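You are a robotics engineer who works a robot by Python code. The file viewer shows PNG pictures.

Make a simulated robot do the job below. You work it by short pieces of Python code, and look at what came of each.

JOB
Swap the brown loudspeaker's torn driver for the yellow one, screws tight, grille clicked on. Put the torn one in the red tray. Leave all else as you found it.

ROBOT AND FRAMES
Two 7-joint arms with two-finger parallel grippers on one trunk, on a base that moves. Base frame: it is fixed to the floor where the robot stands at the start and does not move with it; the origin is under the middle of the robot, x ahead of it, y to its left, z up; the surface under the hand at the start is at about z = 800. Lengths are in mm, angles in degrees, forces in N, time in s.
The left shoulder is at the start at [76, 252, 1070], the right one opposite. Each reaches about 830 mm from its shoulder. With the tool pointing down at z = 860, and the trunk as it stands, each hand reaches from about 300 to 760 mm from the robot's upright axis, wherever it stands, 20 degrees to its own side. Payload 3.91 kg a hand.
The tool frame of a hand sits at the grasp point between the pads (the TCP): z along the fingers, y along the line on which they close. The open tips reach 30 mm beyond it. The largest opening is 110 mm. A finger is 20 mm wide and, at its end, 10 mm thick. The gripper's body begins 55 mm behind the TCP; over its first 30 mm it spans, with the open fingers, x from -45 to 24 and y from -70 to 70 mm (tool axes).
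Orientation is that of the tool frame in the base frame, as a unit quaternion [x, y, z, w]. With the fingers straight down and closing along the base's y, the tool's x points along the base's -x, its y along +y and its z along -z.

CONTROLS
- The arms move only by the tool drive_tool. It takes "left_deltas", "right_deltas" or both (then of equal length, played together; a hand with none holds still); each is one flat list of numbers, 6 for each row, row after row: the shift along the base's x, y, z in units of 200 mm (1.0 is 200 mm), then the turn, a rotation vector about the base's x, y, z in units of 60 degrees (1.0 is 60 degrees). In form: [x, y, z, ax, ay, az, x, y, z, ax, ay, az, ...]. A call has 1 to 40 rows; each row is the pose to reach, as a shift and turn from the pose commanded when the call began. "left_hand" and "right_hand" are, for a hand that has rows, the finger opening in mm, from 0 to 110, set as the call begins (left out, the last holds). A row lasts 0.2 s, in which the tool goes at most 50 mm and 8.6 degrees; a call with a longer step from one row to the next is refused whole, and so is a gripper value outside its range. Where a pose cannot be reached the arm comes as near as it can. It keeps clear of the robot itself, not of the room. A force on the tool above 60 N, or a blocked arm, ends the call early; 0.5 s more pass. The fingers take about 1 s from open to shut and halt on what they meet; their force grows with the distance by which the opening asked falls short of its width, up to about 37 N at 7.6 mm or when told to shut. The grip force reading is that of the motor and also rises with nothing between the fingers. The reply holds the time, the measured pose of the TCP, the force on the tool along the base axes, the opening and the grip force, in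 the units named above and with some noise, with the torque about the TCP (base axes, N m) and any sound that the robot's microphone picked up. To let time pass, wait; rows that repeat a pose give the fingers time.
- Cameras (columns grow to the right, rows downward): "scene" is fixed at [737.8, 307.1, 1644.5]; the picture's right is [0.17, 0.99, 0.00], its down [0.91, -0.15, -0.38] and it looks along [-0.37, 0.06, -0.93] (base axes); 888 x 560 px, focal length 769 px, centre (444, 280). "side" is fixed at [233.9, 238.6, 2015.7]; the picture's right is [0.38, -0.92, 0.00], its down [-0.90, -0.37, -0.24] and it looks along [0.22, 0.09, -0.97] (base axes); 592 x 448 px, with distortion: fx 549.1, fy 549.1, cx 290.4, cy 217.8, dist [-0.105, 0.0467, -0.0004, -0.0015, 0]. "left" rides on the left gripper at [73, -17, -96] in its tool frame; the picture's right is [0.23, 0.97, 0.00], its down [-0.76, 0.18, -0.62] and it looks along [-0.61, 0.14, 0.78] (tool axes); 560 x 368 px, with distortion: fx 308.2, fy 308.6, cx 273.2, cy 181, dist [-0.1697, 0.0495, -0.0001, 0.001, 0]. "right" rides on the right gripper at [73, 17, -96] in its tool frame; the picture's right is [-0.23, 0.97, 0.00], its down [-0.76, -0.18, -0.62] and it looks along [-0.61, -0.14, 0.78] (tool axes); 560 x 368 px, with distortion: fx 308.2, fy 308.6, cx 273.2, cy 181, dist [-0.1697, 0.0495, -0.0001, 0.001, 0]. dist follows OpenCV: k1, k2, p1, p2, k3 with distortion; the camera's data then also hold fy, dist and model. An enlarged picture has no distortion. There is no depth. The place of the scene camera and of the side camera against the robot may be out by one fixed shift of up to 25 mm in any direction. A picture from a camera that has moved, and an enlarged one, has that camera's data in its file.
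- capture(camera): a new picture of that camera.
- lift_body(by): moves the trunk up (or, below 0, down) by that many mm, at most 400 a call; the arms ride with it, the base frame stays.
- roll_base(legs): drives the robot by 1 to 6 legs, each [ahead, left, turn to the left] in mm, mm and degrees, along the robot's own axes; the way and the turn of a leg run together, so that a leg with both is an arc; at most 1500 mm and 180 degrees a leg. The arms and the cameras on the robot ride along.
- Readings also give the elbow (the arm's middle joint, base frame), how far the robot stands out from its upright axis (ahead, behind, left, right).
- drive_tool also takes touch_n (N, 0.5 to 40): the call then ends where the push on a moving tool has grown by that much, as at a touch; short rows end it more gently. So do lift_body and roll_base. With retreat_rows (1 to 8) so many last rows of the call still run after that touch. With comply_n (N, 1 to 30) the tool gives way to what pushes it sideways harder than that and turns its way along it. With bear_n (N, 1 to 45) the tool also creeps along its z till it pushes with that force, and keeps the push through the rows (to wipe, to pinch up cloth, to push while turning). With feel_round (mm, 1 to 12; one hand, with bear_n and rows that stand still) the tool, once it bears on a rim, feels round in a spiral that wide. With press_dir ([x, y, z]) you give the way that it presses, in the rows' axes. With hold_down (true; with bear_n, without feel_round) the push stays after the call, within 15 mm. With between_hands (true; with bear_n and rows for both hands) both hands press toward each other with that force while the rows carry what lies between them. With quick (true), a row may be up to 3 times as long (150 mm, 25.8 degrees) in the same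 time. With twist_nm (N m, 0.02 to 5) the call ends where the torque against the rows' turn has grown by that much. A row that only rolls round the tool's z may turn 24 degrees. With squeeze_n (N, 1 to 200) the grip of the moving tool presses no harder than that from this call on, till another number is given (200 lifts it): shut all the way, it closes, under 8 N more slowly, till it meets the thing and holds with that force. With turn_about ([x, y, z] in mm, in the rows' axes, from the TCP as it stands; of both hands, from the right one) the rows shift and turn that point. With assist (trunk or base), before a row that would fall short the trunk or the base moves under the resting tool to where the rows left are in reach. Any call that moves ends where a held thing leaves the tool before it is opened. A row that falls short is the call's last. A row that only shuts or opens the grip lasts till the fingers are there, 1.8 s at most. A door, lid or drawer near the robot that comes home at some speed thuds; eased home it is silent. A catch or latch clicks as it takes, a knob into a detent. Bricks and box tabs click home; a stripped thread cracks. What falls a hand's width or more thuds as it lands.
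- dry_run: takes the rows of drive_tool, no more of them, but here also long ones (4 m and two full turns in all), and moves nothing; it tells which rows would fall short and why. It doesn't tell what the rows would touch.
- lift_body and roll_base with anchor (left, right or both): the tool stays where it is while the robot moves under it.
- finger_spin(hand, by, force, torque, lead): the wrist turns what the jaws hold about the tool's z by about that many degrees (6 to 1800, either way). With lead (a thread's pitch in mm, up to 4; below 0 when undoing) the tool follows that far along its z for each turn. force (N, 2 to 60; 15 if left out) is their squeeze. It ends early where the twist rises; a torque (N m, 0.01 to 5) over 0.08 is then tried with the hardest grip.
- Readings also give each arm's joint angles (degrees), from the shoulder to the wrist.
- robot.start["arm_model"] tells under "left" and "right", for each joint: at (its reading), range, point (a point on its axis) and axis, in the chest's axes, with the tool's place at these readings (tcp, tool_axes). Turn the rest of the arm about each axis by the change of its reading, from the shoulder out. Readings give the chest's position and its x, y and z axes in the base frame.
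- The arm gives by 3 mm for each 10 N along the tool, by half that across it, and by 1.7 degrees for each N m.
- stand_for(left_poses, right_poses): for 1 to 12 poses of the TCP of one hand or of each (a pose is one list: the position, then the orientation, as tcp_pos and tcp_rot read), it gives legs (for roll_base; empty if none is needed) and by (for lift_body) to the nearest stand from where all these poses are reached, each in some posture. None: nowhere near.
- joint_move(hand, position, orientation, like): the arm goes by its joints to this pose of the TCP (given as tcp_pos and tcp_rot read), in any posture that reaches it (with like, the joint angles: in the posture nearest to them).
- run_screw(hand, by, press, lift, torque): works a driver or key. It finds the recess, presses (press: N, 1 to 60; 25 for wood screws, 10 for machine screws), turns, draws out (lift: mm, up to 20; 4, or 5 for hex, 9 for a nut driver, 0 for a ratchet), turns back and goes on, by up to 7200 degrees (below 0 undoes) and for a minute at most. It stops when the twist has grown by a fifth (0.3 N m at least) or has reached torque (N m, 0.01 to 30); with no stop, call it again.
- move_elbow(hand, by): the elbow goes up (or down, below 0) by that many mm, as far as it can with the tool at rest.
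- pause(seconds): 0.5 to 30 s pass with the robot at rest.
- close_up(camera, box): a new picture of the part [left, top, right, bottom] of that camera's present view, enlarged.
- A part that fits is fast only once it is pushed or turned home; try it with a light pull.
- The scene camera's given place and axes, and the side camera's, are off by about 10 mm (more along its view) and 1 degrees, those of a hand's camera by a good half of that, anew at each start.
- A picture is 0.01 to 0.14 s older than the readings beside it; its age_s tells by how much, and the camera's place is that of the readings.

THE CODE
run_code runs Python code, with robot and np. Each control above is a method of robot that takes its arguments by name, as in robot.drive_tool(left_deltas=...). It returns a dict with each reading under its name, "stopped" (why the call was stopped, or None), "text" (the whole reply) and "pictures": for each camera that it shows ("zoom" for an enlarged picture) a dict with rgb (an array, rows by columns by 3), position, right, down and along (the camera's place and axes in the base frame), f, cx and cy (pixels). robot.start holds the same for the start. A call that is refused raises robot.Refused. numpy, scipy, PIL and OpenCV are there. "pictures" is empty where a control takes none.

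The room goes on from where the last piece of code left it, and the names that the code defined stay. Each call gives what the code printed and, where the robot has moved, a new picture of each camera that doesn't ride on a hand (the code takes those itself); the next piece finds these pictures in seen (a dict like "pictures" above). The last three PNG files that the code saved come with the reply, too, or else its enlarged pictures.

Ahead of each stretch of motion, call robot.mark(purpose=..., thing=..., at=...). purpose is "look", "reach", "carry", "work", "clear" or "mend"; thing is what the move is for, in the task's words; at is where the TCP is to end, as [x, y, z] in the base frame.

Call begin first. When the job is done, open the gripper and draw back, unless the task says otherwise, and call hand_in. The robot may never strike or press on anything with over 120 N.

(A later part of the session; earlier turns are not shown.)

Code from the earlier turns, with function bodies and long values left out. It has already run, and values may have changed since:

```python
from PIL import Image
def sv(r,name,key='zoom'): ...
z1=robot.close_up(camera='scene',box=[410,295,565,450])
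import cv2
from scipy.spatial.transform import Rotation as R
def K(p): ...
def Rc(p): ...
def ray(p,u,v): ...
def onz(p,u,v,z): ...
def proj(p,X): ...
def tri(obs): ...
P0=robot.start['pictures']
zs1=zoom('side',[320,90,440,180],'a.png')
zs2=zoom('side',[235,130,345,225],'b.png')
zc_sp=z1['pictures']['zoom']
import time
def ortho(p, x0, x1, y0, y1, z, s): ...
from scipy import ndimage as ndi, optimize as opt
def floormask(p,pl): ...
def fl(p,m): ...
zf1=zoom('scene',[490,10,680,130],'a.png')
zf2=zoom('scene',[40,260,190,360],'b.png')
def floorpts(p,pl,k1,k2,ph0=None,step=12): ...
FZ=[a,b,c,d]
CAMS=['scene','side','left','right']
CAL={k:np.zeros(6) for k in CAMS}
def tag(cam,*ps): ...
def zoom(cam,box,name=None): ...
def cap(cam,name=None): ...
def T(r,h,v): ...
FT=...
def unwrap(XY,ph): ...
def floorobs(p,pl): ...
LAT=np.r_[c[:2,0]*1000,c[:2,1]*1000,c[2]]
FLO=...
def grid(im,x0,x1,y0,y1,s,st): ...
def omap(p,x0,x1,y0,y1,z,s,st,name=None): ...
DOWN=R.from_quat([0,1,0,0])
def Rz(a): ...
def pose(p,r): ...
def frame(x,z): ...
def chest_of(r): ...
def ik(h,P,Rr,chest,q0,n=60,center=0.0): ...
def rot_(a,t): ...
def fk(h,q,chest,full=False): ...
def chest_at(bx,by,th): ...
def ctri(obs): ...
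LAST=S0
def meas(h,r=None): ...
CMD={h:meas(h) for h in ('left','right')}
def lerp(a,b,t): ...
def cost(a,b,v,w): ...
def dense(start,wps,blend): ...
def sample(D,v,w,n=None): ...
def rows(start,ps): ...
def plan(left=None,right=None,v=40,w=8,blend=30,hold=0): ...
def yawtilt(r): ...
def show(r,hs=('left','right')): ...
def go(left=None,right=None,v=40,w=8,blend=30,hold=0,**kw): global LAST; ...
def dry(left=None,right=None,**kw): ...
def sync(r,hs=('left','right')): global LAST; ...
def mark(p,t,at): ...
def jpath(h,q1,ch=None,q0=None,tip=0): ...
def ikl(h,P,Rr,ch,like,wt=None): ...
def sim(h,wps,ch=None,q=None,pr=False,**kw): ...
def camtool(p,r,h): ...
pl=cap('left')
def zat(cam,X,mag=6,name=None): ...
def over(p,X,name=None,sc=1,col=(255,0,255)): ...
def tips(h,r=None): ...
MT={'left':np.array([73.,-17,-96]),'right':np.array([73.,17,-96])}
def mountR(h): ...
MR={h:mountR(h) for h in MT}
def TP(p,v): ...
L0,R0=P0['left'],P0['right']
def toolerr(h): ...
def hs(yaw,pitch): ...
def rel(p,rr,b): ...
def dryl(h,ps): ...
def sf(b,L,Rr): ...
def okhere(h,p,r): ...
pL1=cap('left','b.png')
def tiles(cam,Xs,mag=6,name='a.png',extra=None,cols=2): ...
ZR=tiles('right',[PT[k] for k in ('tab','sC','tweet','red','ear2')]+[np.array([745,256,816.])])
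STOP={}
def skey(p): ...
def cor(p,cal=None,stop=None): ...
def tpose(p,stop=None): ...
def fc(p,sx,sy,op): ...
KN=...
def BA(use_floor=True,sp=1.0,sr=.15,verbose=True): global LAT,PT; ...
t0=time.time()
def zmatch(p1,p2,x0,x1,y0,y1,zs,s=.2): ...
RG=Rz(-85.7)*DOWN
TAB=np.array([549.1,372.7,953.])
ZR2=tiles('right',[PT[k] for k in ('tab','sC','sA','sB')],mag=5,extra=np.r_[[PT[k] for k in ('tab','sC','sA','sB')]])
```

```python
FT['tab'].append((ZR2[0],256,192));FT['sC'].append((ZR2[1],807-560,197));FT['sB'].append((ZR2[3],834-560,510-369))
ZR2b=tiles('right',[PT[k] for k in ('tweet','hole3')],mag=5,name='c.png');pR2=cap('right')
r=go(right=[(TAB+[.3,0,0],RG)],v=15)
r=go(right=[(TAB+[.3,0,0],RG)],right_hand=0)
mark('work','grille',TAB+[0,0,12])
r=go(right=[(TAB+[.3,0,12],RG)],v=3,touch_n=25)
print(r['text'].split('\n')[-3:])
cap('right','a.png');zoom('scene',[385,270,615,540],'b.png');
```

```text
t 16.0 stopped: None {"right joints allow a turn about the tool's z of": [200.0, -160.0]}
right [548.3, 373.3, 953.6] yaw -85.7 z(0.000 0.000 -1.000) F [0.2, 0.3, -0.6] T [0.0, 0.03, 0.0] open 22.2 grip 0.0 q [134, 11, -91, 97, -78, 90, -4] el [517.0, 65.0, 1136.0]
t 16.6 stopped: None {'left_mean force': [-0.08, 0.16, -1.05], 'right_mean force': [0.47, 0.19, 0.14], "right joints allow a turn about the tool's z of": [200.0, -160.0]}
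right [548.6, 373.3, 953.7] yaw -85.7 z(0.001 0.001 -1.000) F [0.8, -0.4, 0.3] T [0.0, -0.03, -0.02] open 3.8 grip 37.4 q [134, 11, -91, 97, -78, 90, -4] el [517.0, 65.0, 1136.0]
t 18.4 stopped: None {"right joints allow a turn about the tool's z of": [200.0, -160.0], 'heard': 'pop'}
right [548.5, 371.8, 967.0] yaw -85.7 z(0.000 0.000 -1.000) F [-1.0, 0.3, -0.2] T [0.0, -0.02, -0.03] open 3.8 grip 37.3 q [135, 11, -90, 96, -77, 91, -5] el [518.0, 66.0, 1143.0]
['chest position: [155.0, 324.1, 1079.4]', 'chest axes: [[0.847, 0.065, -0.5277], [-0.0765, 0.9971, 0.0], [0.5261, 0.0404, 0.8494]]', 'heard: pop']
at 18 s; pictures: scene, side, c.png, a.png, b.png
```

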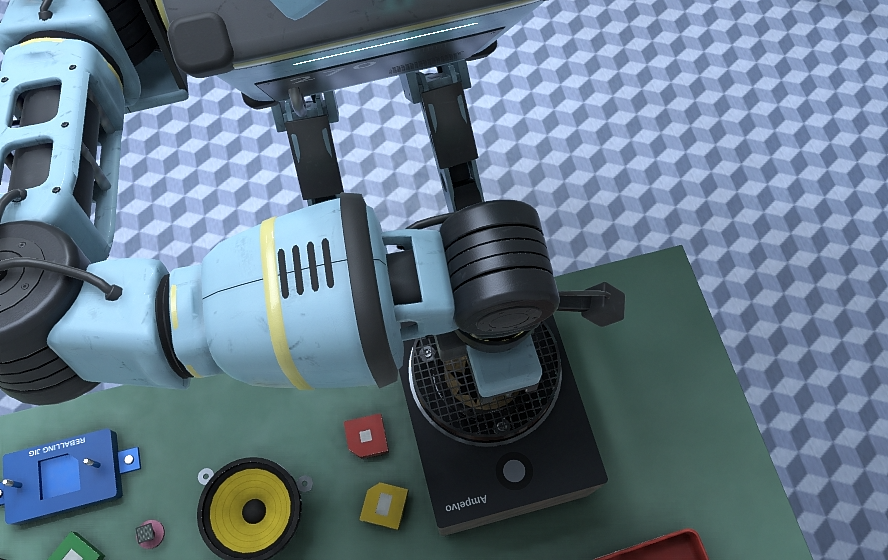

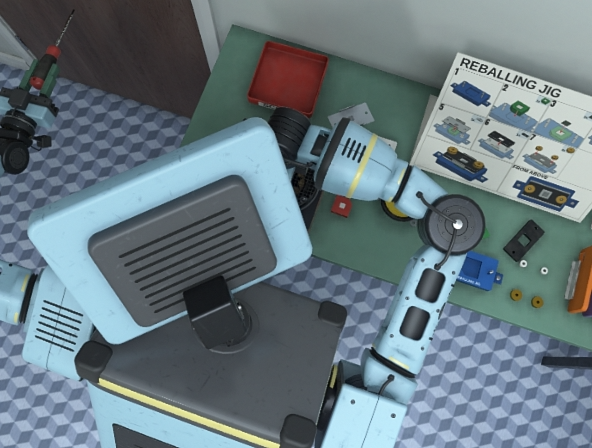

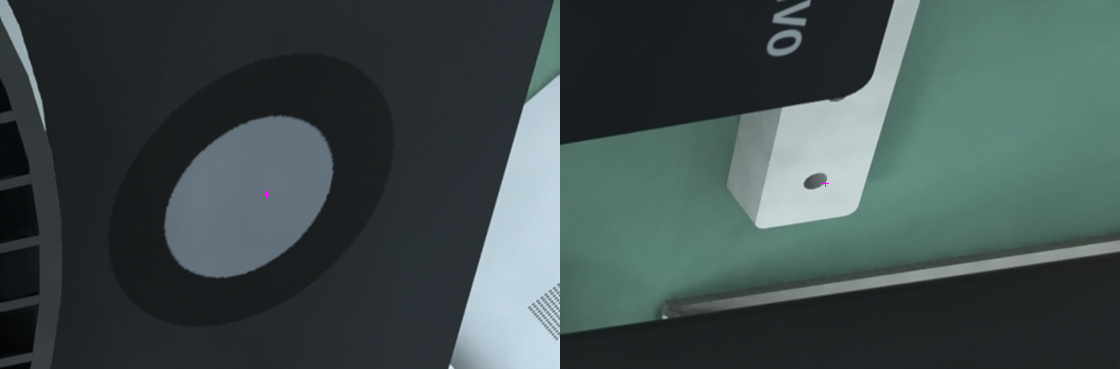

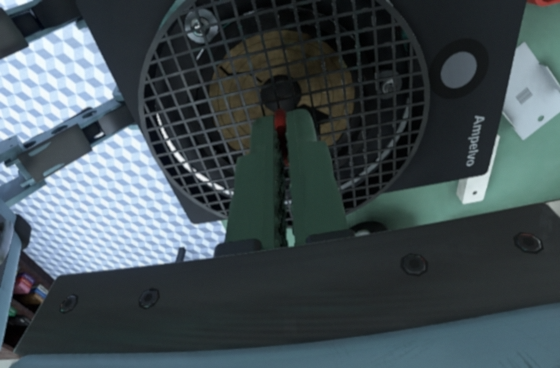

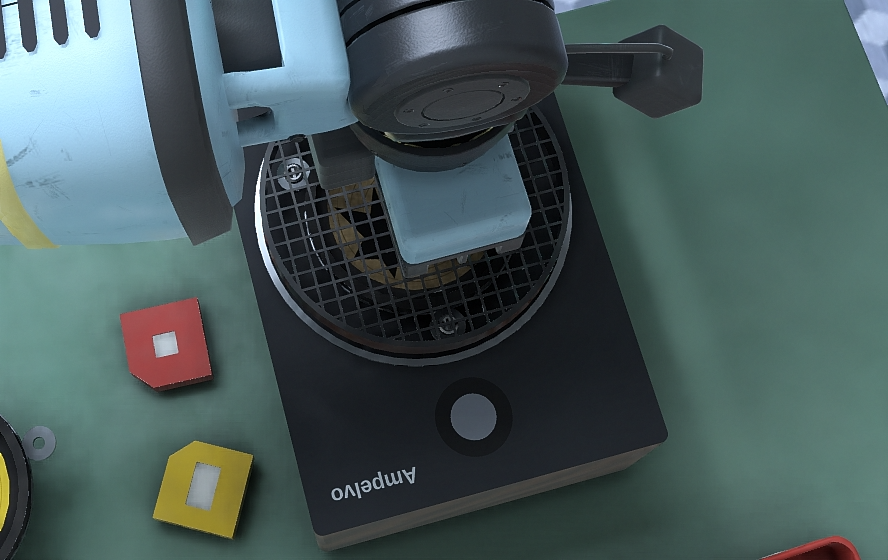

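```python
FT['tweet'].append((ZR2b[0],249,196.5));FT['hole3'].append((ZR2b[1],815.5-560,181))
PARK=np.array([508,150,847.5])
mark('carry','grille',PARK)
r=go(right=[(TAB+[0,0,45],RG),([508,165,995],RG),(PARK+[0,0,70],RG),(PARK+[0,0,12],RG)],blend=50)
r=go(right=[(PARK+[0,0,-4],RG)],v=3,touch_n=3)
print(r['text'].split('\n')[0])
cap('right','a.png');zc_open=zoom('scene',[410,295,565,450],'b.png');
```

```text
t 21.2 stopped: None {"right joints allow a turn about the tool's z of": [180.0, -160.0]}
right [506.8, 148.8, 860.2] yaw -85.7 z(0.000 0.000 -1.000) F [-0.3, -0.1, 0.0] T [0.01, -0.03, 0.02] open 3.8 grip 37.4 q [123, 52, -95, 130, -92, 86, -12] el [437.0, -150.0, 1070.0]
t 23.0 stopped: stopped in row 7 (right hand): the force on the tool changed by as much as was asked; the commanded pose now lies on the row's line, as far along as the tool got {"right joints allow a turn about the tool's z of": [180.0, -160.0], 'stopped in row 7 (right hand)': "the force on the tool changed by as much as was asked; the commanded pose now lies on the row's line, as far along as the tool got"}
right [507.2, 149.6, 848.4] yaw -85.7 z(0.000 0.000 -1.000) F [-0.9, -0.1, -0.4] T [-0.04, -0.02, 0.03] open 3.8 grip 37.2 q [122, 52, -96, 130, -94, 86, -12] el [437.0, -149.0, 1067.0]
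time_s: 23.0
at 23 s; pictures: scene, side, a.png, b.png
```

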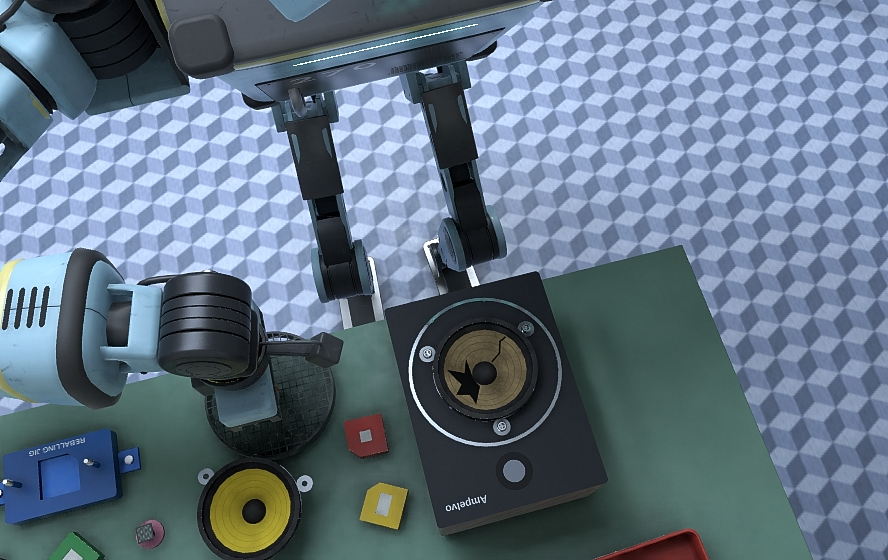

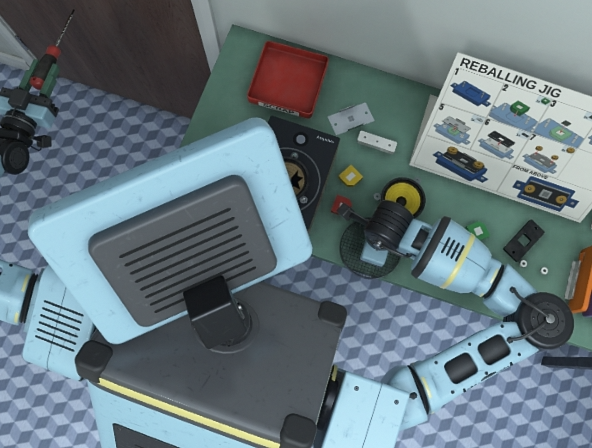

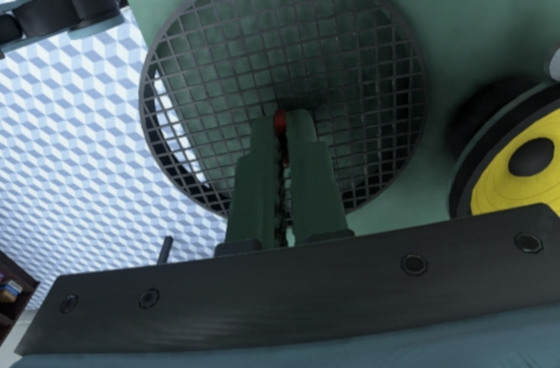

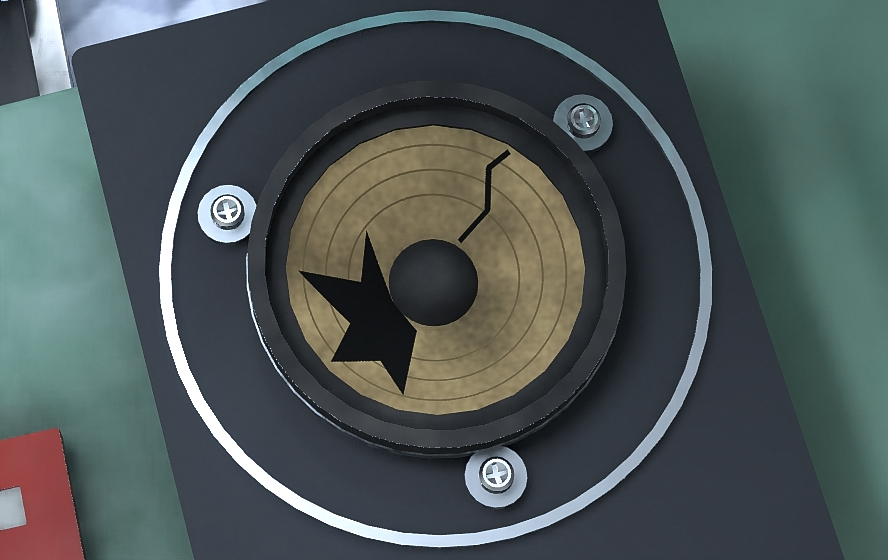

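```python
CMD['right']=(np.array([508,150,847.8]),RG)
FT['sA']=[(zc_open,227.5,209.5),(zs2,358,327)];FT['sB'][0]=(zc_open,584.5,118.5);FT['sC'][0]=(zc_open,496.5,472)
BA()
def intool(p,u,v,z):
    o,d=ray(cor(p),u,v);P,O=tpose(p);o=O.inv().apply(o-P);d=O.inv().apply(d);return o+d*(z-o[2])/d[2]
zt=zoom('left',[222,35,315,96],'a.png');print(intool(zt,279,100,175.5),intool(zt,279,135,160),intool(zt,281,308,100))
c1=chest_of(LAST)
def fakecam(h,P,O):
    p=dict(P0[h]);p['position']=P+O.apply(MT[h]);p['right'],p['down'],p['along']=MR[h]@O.as_matrix().T;return p
for P,yw,tl in (([540,205,960],4,35),([540,205,960],-30,35),([540,205,960],30,25),([540,215,950],45,20)):
    O=R.from_euler('x',tl,degrees=True)*Rz(yw)*DOWN;p=fakecam('right',np.array(P),O)
    print(yw,tl,p['position'],proj(p,[PT[k] for k in ('sA','sB','sC')]).round().tolist(),ik('right',np.array(P),O,c1,LAST['right_joint angles'])[:3])
```

```text
scene [ 1.    6.13 24.14  0.36  0.37 -1.37] [0.72 0.63 1.16 0.03 0.04 0.1 ]
side [ 4.56  7.87  4.49  0.01 -0.18  0.67] [0.96 0.92 1.38 0.03 0.04 0.1 ]
left [ 1.41 -1.49  0.21  0.13 -0.12 -0.75] [0.38 0.4  0.39 0.15 0.13 0.12]
right [-5.13  2.03  2.45  0.37 -0.04 -0.04] [0.4  0.39 0.41 0.13 0.13 0.11]
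right [ 516.6  400.3 1144. ] [-0.53  0.69 -0.7   0.1   0.02  0.03]
right [ 558.1  445.9 1068.9] [ 1.63  0.39  0.04 -0.03 -0.06 -0.06]
right [ 424.2   47.9 1142.6] [-0.6   0.34  0.24 -0.12  0.02  0.05]
left [ 259.4  481.  1141.7] [ 0.43 -1.2   1.    0.02 -0.   -0.02]
left [360.5 549.3 782.7] [-0.61 -0.32 -0.31  0.03 -0.03 -0.06]
{'prscene': 0.79, 'kn16': 1.04, 'kn19': 0.71, 'sA': 0.72, 'sB': 0.74, 'sdtip': 0.73}
{'tab': [548.7, 372.5, 935.1], 'sA': [524.0, 321.7, 911.2], 'sB': [517.0, 419.6, 911.5], 'sC': [605.5, 376.7, 911.4], 'red': [571.2, 243.7, 813.0], 'ear1': [587.2, 84.6, 843.8], 'ear2': [612.5, 180.0, 844.2], 'hole3': [748.2, 196.0, 816.4], 'sdtip': [648.8, 582.1, 805.1], 'sdhole': [458.9, 573.1, 829.5], 'tweet': [646.8, 379.3, 904.0], 'hole1': [745.6, 255.8, 814.4]}
[  2.83  -1.59 175.5 ] [  2.28  -1.42 160.  ] [  0.36  -0.56 100.  ]
4 35 [ 465.99  159.66 1045.44] [[373.0, 44.0], [452.0, 7.0], [412.0, 123.0]] (array([ 122.87,   59.33,  -82.07,  124.58,  -72.02,   64.12, -116.17]), np.float64(0.027338046599611178), np.float64(19.42219160274226))
-30 35 [ 485.28  191.9  1068.02] [[338.0, -10.0], [413.0, -113.0], [442.0, 34.0]] (array([122.14,  59.27, -81.21, 124.58, -72.25,  64.51, -82.04]), np.float64(0.000847106815392369), np.float64(19.423338902458653))
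30 25 [ 468.28  144.69 1037.8 ] [[400.0, 104.0], [474.0, 108.0], [393.0, 188.0]] (array([ 126.47,   54.26,  -83.23,  123.41,  -75.07,   73.18, -136.38]), np.float64(0.006560071144936295), np.float64(20.586269485932633))
45 20 [ 476.36  144.96 1026.67] [[397.0, 149.0], [462.0, 171.0], [365.0, 228.0]] (array([ 127.28,   49.99,  -84.95,  122.61,  -77.77,   76.3 , -147.74]), np.float64(5.425518366052729e-05), np.float64(21.393521394755))
at 23 s; pictures: a.png
```

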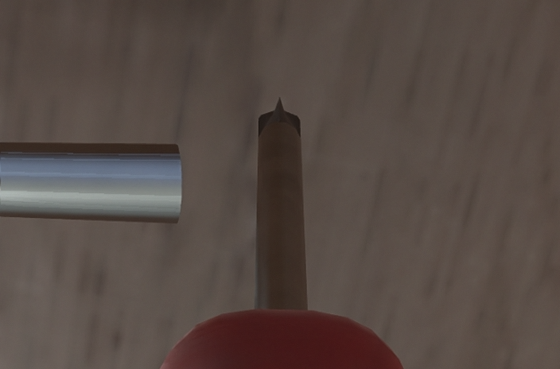

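```python
RW=(np.array([540,200,960.]),R.from_euler('x',35,degrees=True)*Rz(14)*DOWN)
mark('clear','grille',RW[0])
r=go(right=[(CMD['right'][0],RG)],right_hand=22)
r=go(right=[(PARK+[0,0,45],RG),RW],blend=25)
LW=(np.array([560,630,1115.]),Rz(-30)*R.from_euler('y',-25,degrees=True)*DOWN)
q,e,mg,el=ik('left',LW[0],LW[1],c1,[138,60,-71,111,102,-94,19],60);print(q.round(),e,mg);jpath('left',q,c1,tip=175)
mark('carry','screwdriver',LW[0])
r=sync(robot.joint_move(hand='left',position=LW[0].tolist(),orientation=LW[1].as_quat().tolist(),like=q.tolist()),['left'])
CMD['left']=LW;toolerr('left')
cap('right','a.png');cap('left','b.png');
```

```text
t 23.6 stopped: None {'left_mean force': [0.44, -0.12, -0.75], 'right_mean force': [-0.15, 0.16, -0.07], "right joints allow a turn about the tool's z of": [180.0, -160.0]}
right [507.1, 150.5, 848.6] yaw -85.7 z(0.000 0.000 -1.000) F [-0.2, 1.0, -0.5] T [-0.02, 0.0, -0.03] open 21.8 grip 0.1 q [122, 52, -96, 130, -94, 86, -11] el [439.0, -149.0, 1066.0]
t 27.2 stopped: None {"right joints allow a turn about the tool's z of": [320.0, -40.0]}
right [541.6, 199.9, 960.7] yaw 11.7 z(-0.000 0.571 -0.821) F [0.3, 0.5, 0.3] T [0.02, 0.01, 0.01] open 21.8 grip 0.1 q [119, 59, -77, 124, -73, 67, -126] el [406.0, -179.0, 1064.0]
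[139.  61. -71. 111. 103. -95.  20.] 0.00032681769419900674 20.240359285010996
[538. 928. 981.] [ 0.99  0.14 -0.06] el [ 107.  889. 1182.] [711. 953. 971.]
[558. 897. 967.] [ 0.99  0.03 -0.15] el [ 103.  898. 1150.] [731. 902. 942.]
[577. 859. 961.] [ 0.97 -0.11 -0.22] el [ 109.  905. 1120.] [747. 839. 923.]
[594. 816. 963.] [ 0.92 -0.26 -0.29] el [ 123.  910. 1094.] [756. 771. 913.]
[605. 772. 972.] [ 0.85 -0.39 -0.35] el [ 145.  912. 1074.] [754. 703. 910.]
[611. 730. 986.] [ 0.75 -0.5  -0.43] el [ 172.  911. 1062.] [743. 643. 910.]
[ 610.  693. 1004.] [ 0.65 -0.56 -0.52] el [ 202.  908. 1058.] [723. 595. 913.]
[ 603.  664. 1026.] [ 0.54 -0.56 -0.63] el [ 233.  902. 1064.] [698. 565. 917.]
[ 592.  644. 1051.] [ 0.45 -0.51 -0.73] el [ 263.  893. 1079.] [671. 556. 923.]
[ 578.  633. 1080.] [ 0.39 -0.39 -0.83] el [ 289.  882. 1102.] [647. 566. 934.]
[ 560.  630. 1115.] [ 0.37 -0.21 -0.91] el [ 309.  867. 1133.] [624. 593. 956.]
Traceback (most recent call last):
  File "code43", line 9, in <module>
    r=sync(robot.joint_move(hand='left',position=LW[0].tolist(),orientation=LW[1].as_quat().tolist(),like=q.tolist()),['left'])
           ~~~~~~~~~~~~~~~~^^^^^^^^^^^^^^^^^^^^^^^^^^^^^^^^^^^^^^^^^^^^^^^^^^^^^^^^^^^^^^^^^^^^^^^^^^^^^^^^^^^^^^^^^^
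Refused: it found no way there; nothing moved
at 27 s; pictures: scene, side
```

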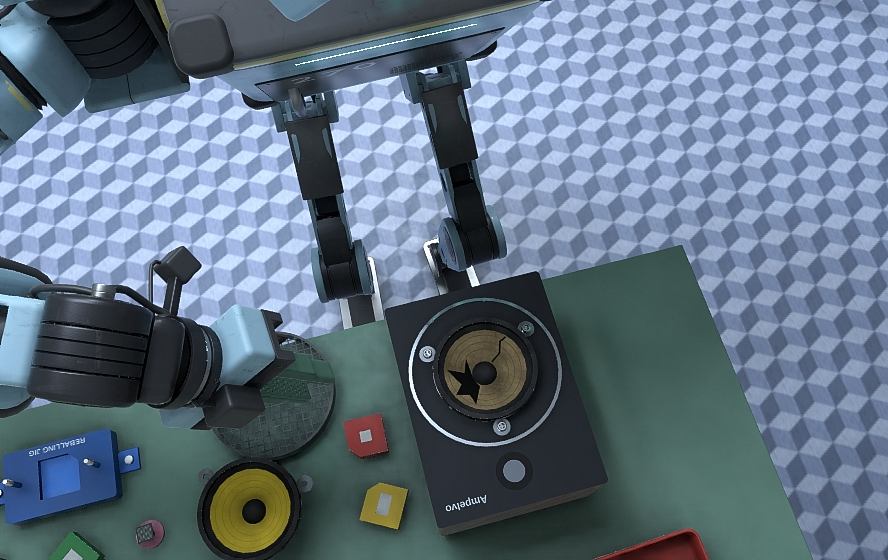

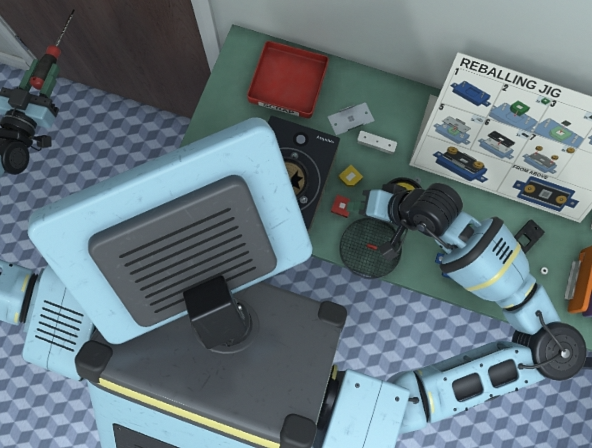

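```python
for q in ([100,72,-70,112,112,10,-20],[120,66,-78,112,110,-15,-10],[130,64,-75,110,105,-50,0]):
    print(q);jpath('left',np.array(q),c1,tip=175)
dryl('left',[LW])
print(robot.stand_for(left_poses=[pose(*LW)])['text'])
```

```text
[100, 72, -70, 112, 112, 10, -20]
[538. 928. 981.] [ 0.99  0.14 -0.06] el [ 107.  889. 1182.] [711. 953. 971.]
[550. 914. 976.] [ 0.99  0.11 -0.04] el [ 106.  896. 1157.] [724. 933. 968.]
[565. 897. 973.] [ 1.    0.06 -0.03] el [ 110.  903. 1134.] [740. 908. 969.]
[582. 877. 974.] [ 1.    0.01 -0.  ] el [ 117.  907. 1111.] [757. 878. 973.]
[600. 853. 977.] [ 1.   -0.05  0.02] el [ 129.  910. 1090.] [775. 844. 981.]
[618. 826. 985.] [ 0.99 -0.11  0.05] el [ 144.  912. 1072.] [792. 806. 993.]
[636. 796. 995.] [ 0.98 -0.18  0.08] el [ 162.  912. 1056.] [ 808.  764. 1009.]
[ 653.  763. 1009.] [ 0.96 -0.26  0.1 ] el [ 183.  910. 1044.] [ 821.  719. 1028.]
[ 667.  729. 1027.] [ 0.93 -0.33  0.13] el [ 205.  906. 1035.] [ 831.  671. 1050.]
[ 679.  692. 1047.] [ 0.9  -0.41  0.16] el [ 229.  901. 1030.] [ 836.  620. 1075.]
[ 687.  653. 1069.] [ 0.86 -0.48  0.18] el [ 254.  894. 1029.] [ 837.  569. 1101.]
[120, 66, -78, 112, 110, -15, -10]
[538. 928. 981.] [ 0.99  0.14 -0.06] el [ 107.  889. 1182.] [711. 953. 971.]
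[552. 910. 974.] [ 0.99  0.09 -0.06] el [ 104.  897. 1153.] [726. 926. 963.]
[571. 886. 971.] [ 1.    0.02 -0.06] el [ 109.  904. 1126.] [745. 890. 960.]
[591. 857. 973.] [ 1.   -0.07 -0.05] el [ 119.  909. 1101.] [766. 846. 964.]
[612. 823. 980.] [ 0.99 -0.16 -0.04] el [ 136.  911. 1079.] [785. 795. 973.]
[632. 785. 993.] [ 0.96 -0.26 -0.03] el [ 157.  912. 1062.] [801. 739. 988.]
[ 649.  743. 1011.] [ 0.93 -0.36 -0.02] el [ 182.  910. 1051.] [ 812.  679. 1007.]
[ 662.  699. 1032.] [ 0.88 -0.47 -0.02] el [ 209.  907. 1046.] [ 817.  618. 1030.]
[ 670.  655. 1057.] [ 0.83 -0.56 -0.02] el [ 238.  901. 1047.] [ 815.  556. 1053.]
[ 673.  610. 1082.] [ 0.76 -0.65 -0.04] el [ 266.  892. 1055.] [ 806.  496. 1075.]
[ 670.  566. 1108.] [ 0.69 -0.72 -0.08] el [ 293.  881. 1069.] [ 791.  440. 1094.]
[130, 64, -75, 110, 105, -50, 0]
[538. 928. 981.] [ 0.99  0.14 -0.06] el [ 107.  889. 1182.] [711. 953. 971.]
[555. 906. 973.] [ 0.99  0.06 -0.1 ] el [ 103.  897. 1152.] [729. 917. 956.]
[575. 877. 969.] [ 0.99 -0.04 -0.12] el [ 108.  904. 1123.] [749. 871. 948.]
[596. 842. 972.] [ 0.98 -0.15 -0.15] el [ 120.  909. 1098.] [767. 816. 946.]
[615. 804. 981.] [ 0.95 -0.27 -0.17] el [ 139.  912. 1077.] [781. 757. 952.]
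[632. 763. 996.] [ 0.9  -0.38 -0.19] el [ 162.  912. 1063.] [790. 696. 962.]
[ 643.  721. 1015.] [ 0.84 -0.48 -0.23] el [ 190.  910. 1055.] [791. 636. 975.]
[ 650.  680. 1037.] [ 0.78 -0.57 -0.27] el [ 219.  905. 1055.] [785. 580. 989.]
[ 651.  641. 1062.] [ 0.7  -0.63 -0.34] el [ 248.  898. 1062.] [ 774.  532. 1003.]
[ 647.  607. 1087.] [ 0.64 -0.65 -0.42] el [ 276.  889. 1078.] [ 759.  493. 1014.]
[ 639.  577. 1113.] [ 0.59 -0.63 -0.51] el [ 301.  876. 1100.] [ 742.  466. 1024.]
every row is in reach
legs: []
by: 0.0
at 27 s; pictures: scene, side
```

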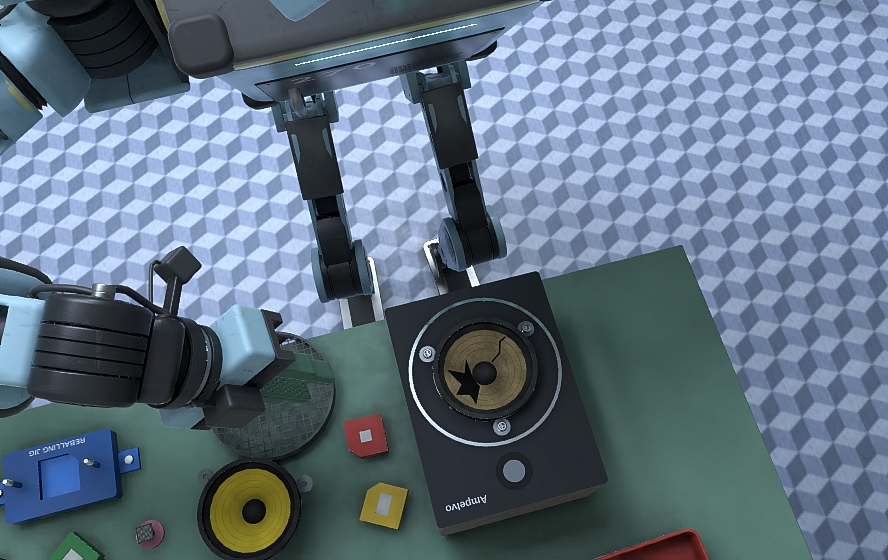

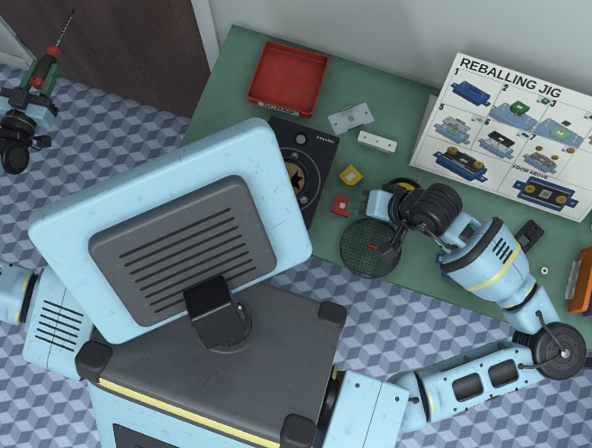

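```python
print(ctri([(pl,427,162),(pL1,250,66)]),ctri([(pl,367,144),(pL1,167,45)]))
for q in ([132,64,-75,116,105,-62,5],):
    print(q);jpath('left',np.array(q),c1,tip=175)
```

```text
(array([ 841.13,  959.99, 1014.6 ]), [2.6, 2.6]) (array([ 895.31,  847.19, 1020.93]), [1.3, 1.3])
[132, 64, -75, 116, 105, -62, 5]
[538. 928. 981.] [ 0.99  0.14 -0.06] el [ 107.  889. 1182.] [711. 953. 971.]
[555. 899. 970.] [ 0.99  0.05 -0.11] el [ 103.  897. 1152.] [729. 908. 950.]
[574. 864. 965.] [ 0.98 -0.07 -0.16] el [ 108.  904. 1123.] [746. 851. 937.]
[592. 822. 966.] [ 0.96 -0.2  -0.19] el [ 120.  909. 1098.] [760. 787. 933.]
[607. 778. 975.] [ 0.91 -0.34 -0.23] el [ 138.  912. 1078.] [767. 719. 935.]
[617. 732. 988.] [ 0.85 -0.46 -0.27] el [ 162.  912. 1063.] [765. 652. 941.]
[ 621.  688. 1005.] [ 0.76 -0.56 -0.32] el [ 190.  910. 1056.] [755. 590. 949.]
[ 620.  648. 1025.] [ 0.67 -0.63 -0.39] el [ 219.  905. 1057.] [738. 538. 957.]
[ 614.  613. 1045.] [ 0.59 -0.66 -0.48] el [ 249.  898. 1066.] [717. 498. 962.]
[ 604.  585. 1066.] [ 0.51 -0.64 -0.57] el [ 276.  889. 1082.] [694. 473. 965.]
[ 592.  564. 1087.] [ 0.47 -0.57 -0.68] el [ 299.  876. 1106.] [674. 464. 968.]
at 27 s; pictures: none, as the robot has not moved
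```

```python
for q in ([132,64,-75,114,105,-58,5],[130,64,-75,110,105,-50,0],[120,66,-78,116,110,-15,-10]):
    P,O=fk('left',np.array(q),c1);O=R.from_matrix(O)
    try:
        mark('carry','screwdriver',P)
        r=sync(robot.joint_move(hand='left',position=P.tolist(),orientation=O.as_quat().tolist(),like=[float(x) for x in q]),['left'])
        CMD['left']=(P,O);toolerr('left');break
    except robot.Refused as e: print(q,e)
cap('right','a.png');cap('left','b.png');
```

```text
[132, 64, -75, 114, 105, -58, 5] it found no way there; nothing moved
[130, 64, -75, 110, 105, -50, 0] it found no way there; nothing moved
t 33.0 stopped: None {}
left [647.5, 538.9, 1106.0] yaw 0.0 z(0.640 -0.764 -0.086) F [0.3, 0.0, -1.1] T [0.05, 0.03, 0.01] open 32.8 grip 37.6 q [129, 66, -88, 116, 118, -12, -16] el [290.0, 883.0, 1087.0]
left camera-derived TCP [ 648.18  541.3  1105.49] minus reading [ 0.68  2.4  -0.51] [ 0.05 -0.02  0.13] minus cmd [ 0.96  1.09 -0.51] [ 0.19 -0.05  0.08]
at 33 s; pictures: scene, side, a.png, b.png
```

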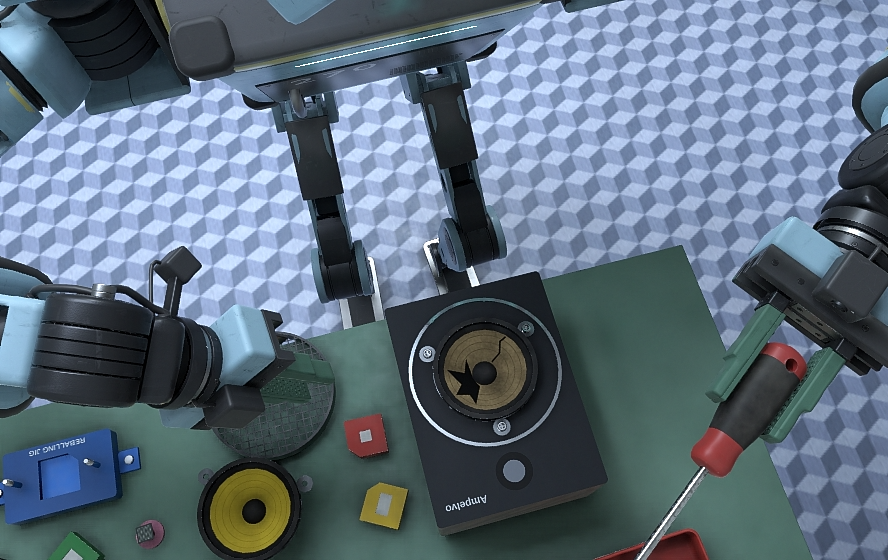

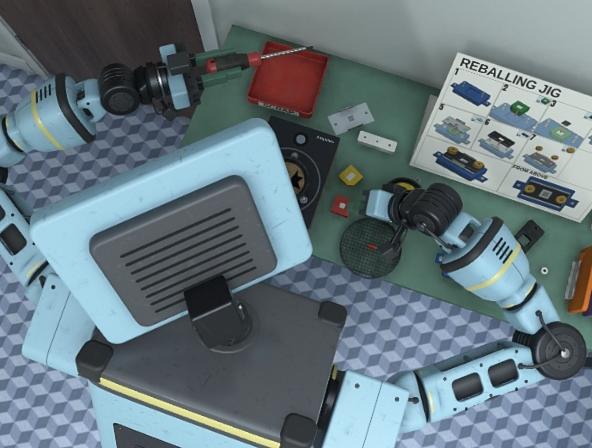

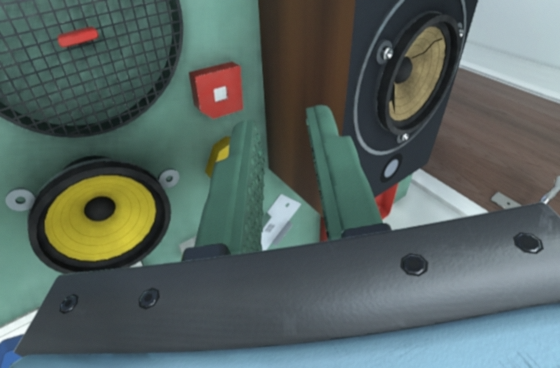

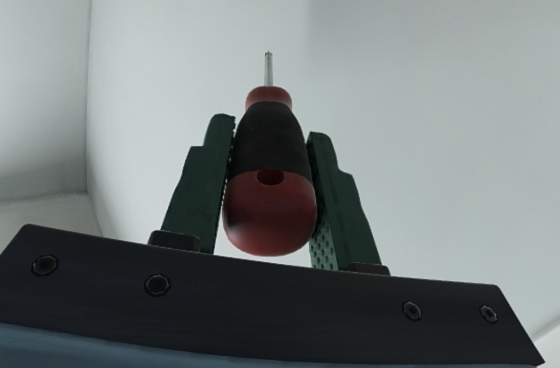

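```python
ZR3=tiles('right',[PT[k] for k in ('sA','sB','sC','tweet','ear1','ear2')],mag=6,name='a.png')
TIP=np.array([2.5,-1.6,175.5])
def tipto(X,O): return (np.array(X)-O.apply(TIP),O)
OL=Rz(-50)*DOWN
for s in ('sB','sC','sA'):
    c=[tipto(PT[s]+[0,0,40],OL),tipto(PT[s]+[0,0,-3],OL)];dry(left=c);sim('left',c)
```

```text
rows 14 every row is in reach
  sim end [ 165.   23. -105.  102.  129.  -86.   18.] 0.0 [ 385.  696. 1276.]
rows 14 every row is in reach
  sim end [ 158.    9. -107.   77.  127.  -90.    8.] 0.0 [ 424.  623. 1257.]
rows 14 every row is in reach
  sim end [ 164.    6. -104.   89.  132.  -84.   21.] 0.0 [ 405.  604. 1285.]
at 33 s; pictures: scene, side, a.png
```

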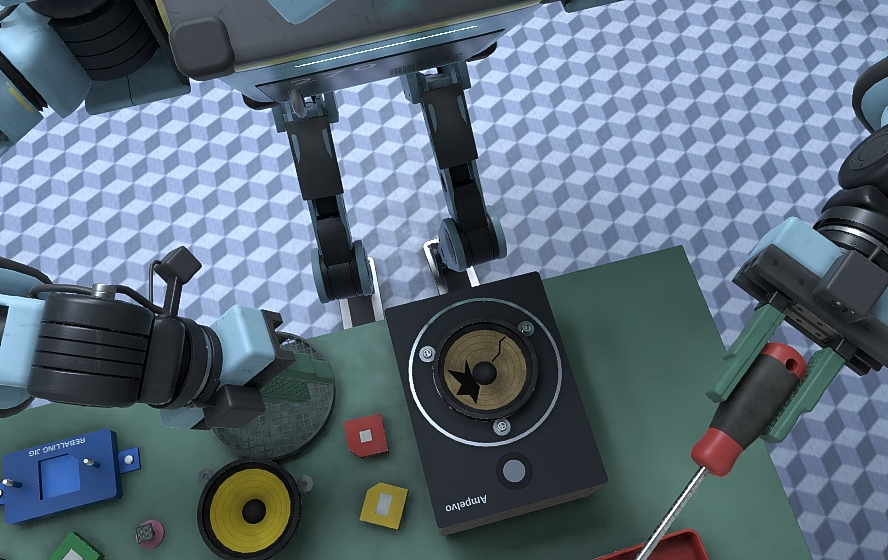

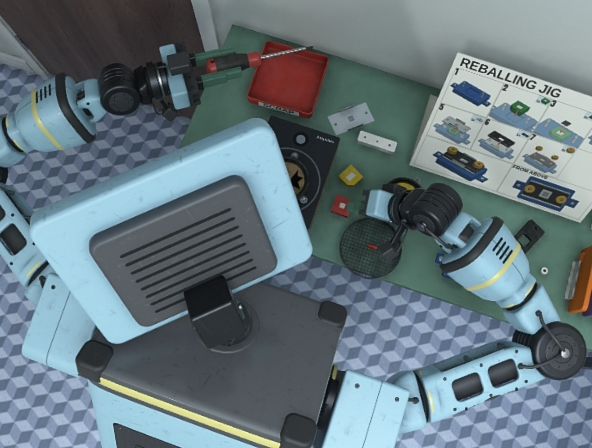

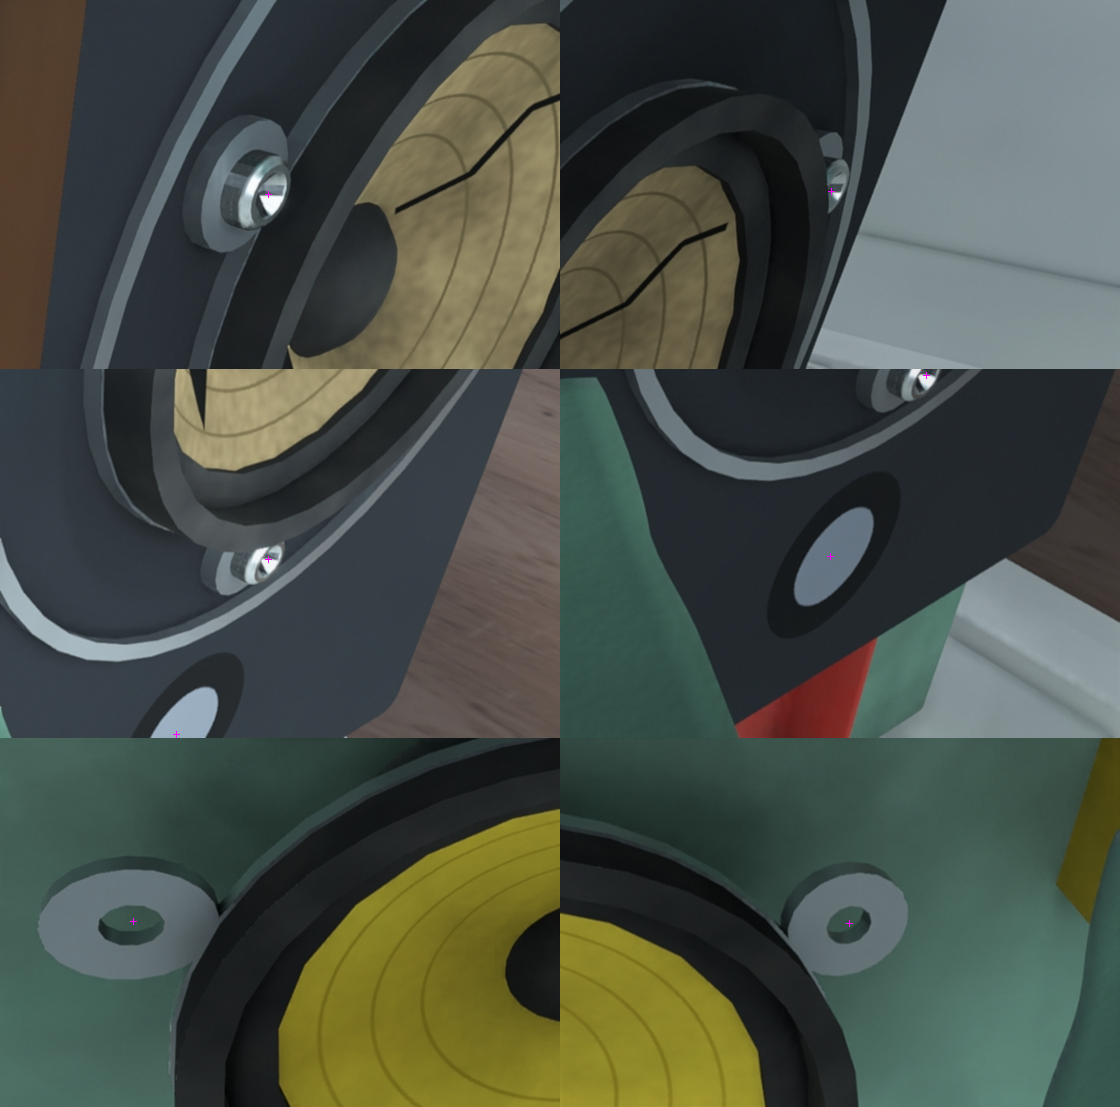

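```python
FT['sA'].append((ZR3[0],271,193));FT['sB'].append((ZR3[1],836-560,185));FT['sC'].append((ZR3[2],269,560-369));FT['tweet'].append((ZR3[3],834-560,556-369))
FT['ear1'].append((ZR3[4],131,925-738));FT['ear2'].append((ZR3[5],849-560,925-738))
BA()
tg=tipto(PT['sB']+[0,0,8],OL)
mark('reach','screw',tg[0])
r=go(left=[tipto(PT['sB']+[0,0,35],OL),tg],blend=20)
def chk(s,X=None):
    X=PT[s] if X is None else X;tp=CMD['left'][0]+CMD['left'][1].apply(TIP)
    a=zat('scene',X);b=zat('right',X+[0,0,5]);c=zoom('left',[222,25,315,86])
    ia=over(a,[X,tp],sc=2);u,v=(proj(cor(a),X)[0]*2).astype(int);ia=ia[v-184:v+185,u-280:u+280]
    im=np.vstack([np.hstack([ia,over(b,[X,tp])]),np.hstack([c['rgb'],cv2.resize(cap('left')['rgb'],(560,369))])]);Image.fromarray(im).save('a.png');return a,b,c,(u-280,v-184)
CH=chk('sB')
```

```text
scene [ 0.84  6.13 24.02  0.36  0.37 -1.37] [0.66 0.59 1.1  0.03 0.04 0.09]
side [ 4.65  8.02  4.32  0.01 -0.19  0.67] [0.94 0.85 1.33 0.03 0.04 0.1 ]
left [ 1.41 -1.49  0.19  0.13 -0.12 -0.75] [0.38 0.4  0.39 0.15 0.13 0.12]
right [-4.97  1.89  2.47  0.42  0.02 -0.04] [0.37 0.36 0.4  0.12 0.12 0.1 ]
right [ 516.6  400.3 1144. ] [-0.62  0.55 -0.65  0.12  0.02  0.05]
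right [ 558.1  445.9 1068.9] [ 1.55  0.46  0.42 -0.04 -0.06 -0.04]
right [ 465.8  144.2 1038.7] [ 0.1   0.38 -0.49 -0.05 -0.   -0.08]
right [ 424.2   47.9 1142.6] [-0.55  0.2   0.34 -0.07  0.06  0.07]
left [ 259.4  481.  1141.7] [ 0.41 -1.33  1.04  0.02 -0.   -0.02]
left [360.5 549.3 782.7] [-0.62 -0.43 -0.33  0.03 -0.03 -0.06]
{'prscene': 0.79, 'kn16': 1.05, 'kn19': 0.71, 'sB': 0.72, 'sdtip': 0.74}
{'tab': [548.7, 372.4, 935.1], 'sA': [524.0, 321.5, 911.3], 'sB': [516.8, 419.5, 911.3], 'sC': [605.6, 376.4, 911.1], 'red': [571.2, 243.5, 813.1], 'ear1': [587.3, 84.5, 844.0], 'ear2': [612.5, 179.9, 844.4], 'hole3': [748.1, 195.8, 816.6], 'sdtip': [648.8, 582.0, 805.1], 'sdhole': [458.9, 572.9, 829.6], 'tweet': [646.8, 379.2, 904.1], 'hole1': [745.5, 255.6, 814.8]}
t 36.1 stopped: None {"left joints allow a turn about the tool's z of": [200.0, -150.0]}
left [519.7, 417.0, 1094.5] yaw -50.1 z(-0.002 0.001 -1.000) F [-0.1, -0.2, -1.4] T [-0.02, -0.03, 0.04] open 32.8 grip 36.9 q [152, 24, -88, 101, 120, -98, 26] el [420.0, 704.0, 1227.0]
at 36 s; pictures: scene, side, a.png
```

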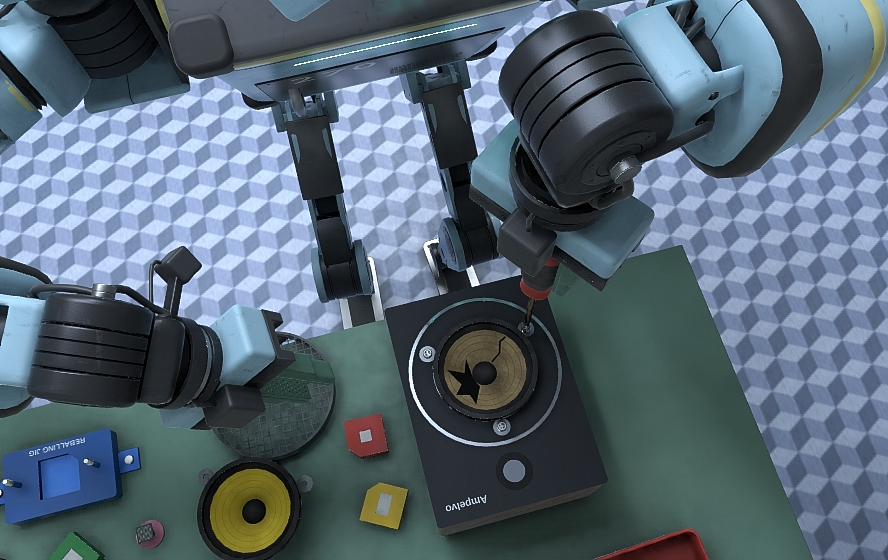

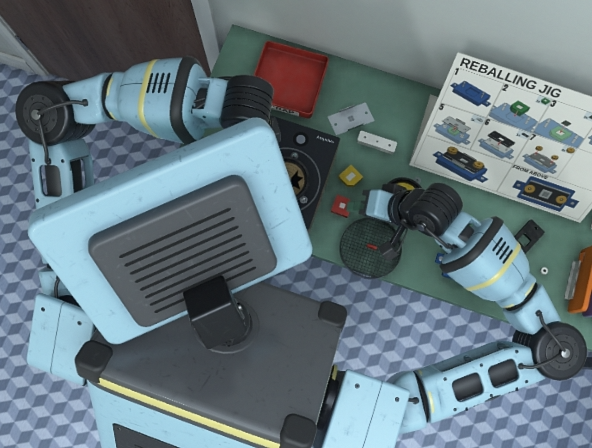

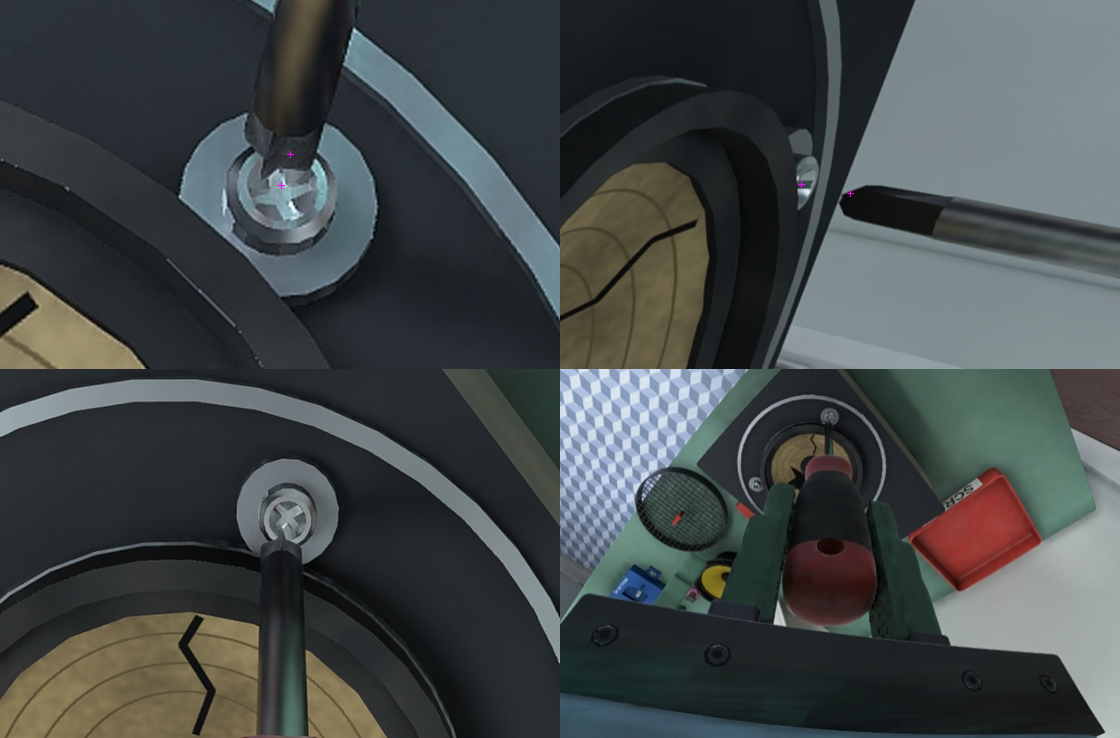

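```python
a,b,c,off=CH
X,e=ctri([(a,(286+off[0])/2,(168+off[1])/2),(b,841-560,201)]);print(X,e,X-PT['sB'])
h=X[2]-PT['sB'][2]
d=intool(c,279,530-369,176.5)-intool(c,287,517-369,176.5+h);print(CMD['left'][1].apply(d))
toolerr('left')
```

```text
[517.87 419.08 918.64] [0.1, 0.1] [ 1.07 -0.46  7.33]
[-0.79 -0.93  7.33]
left camera-derived TCP [ 519.94  418.44 1093.4 ] minus reading [ 0.24  1.44 -1.1 ] [-0.   -0.14  0.1 ] minus cmd [ 0.31 -0.22 -1.41] [ 0.05 -0.03  0.05]
at 36 s; pictures: none, as the robot has not moved
```

```python
mark('work','screw',CMD['left'][0]+[0,0,-8])
CL0=CMD['left']
r=sync(robot.run_screw(hand='left',by=-720,press=10,lift=4),['left'])
CH=chk('sB')
```

```text
t 96.0 stopped: None {'turned': -483.0}
left [517.5, 420.2, 1090.5] yaw 65.1 z(0.002 0.004 -1.000) F [0.4, -1.3, -1.4] T [0.0, -0.01, 0.0] open 32.8 grip 37.6 q [169, 22, -109, 102, 132, -84, 131] el [371.0, 687.0, 1293.0]
at 96 s; pictures: scene, side, a.png
```

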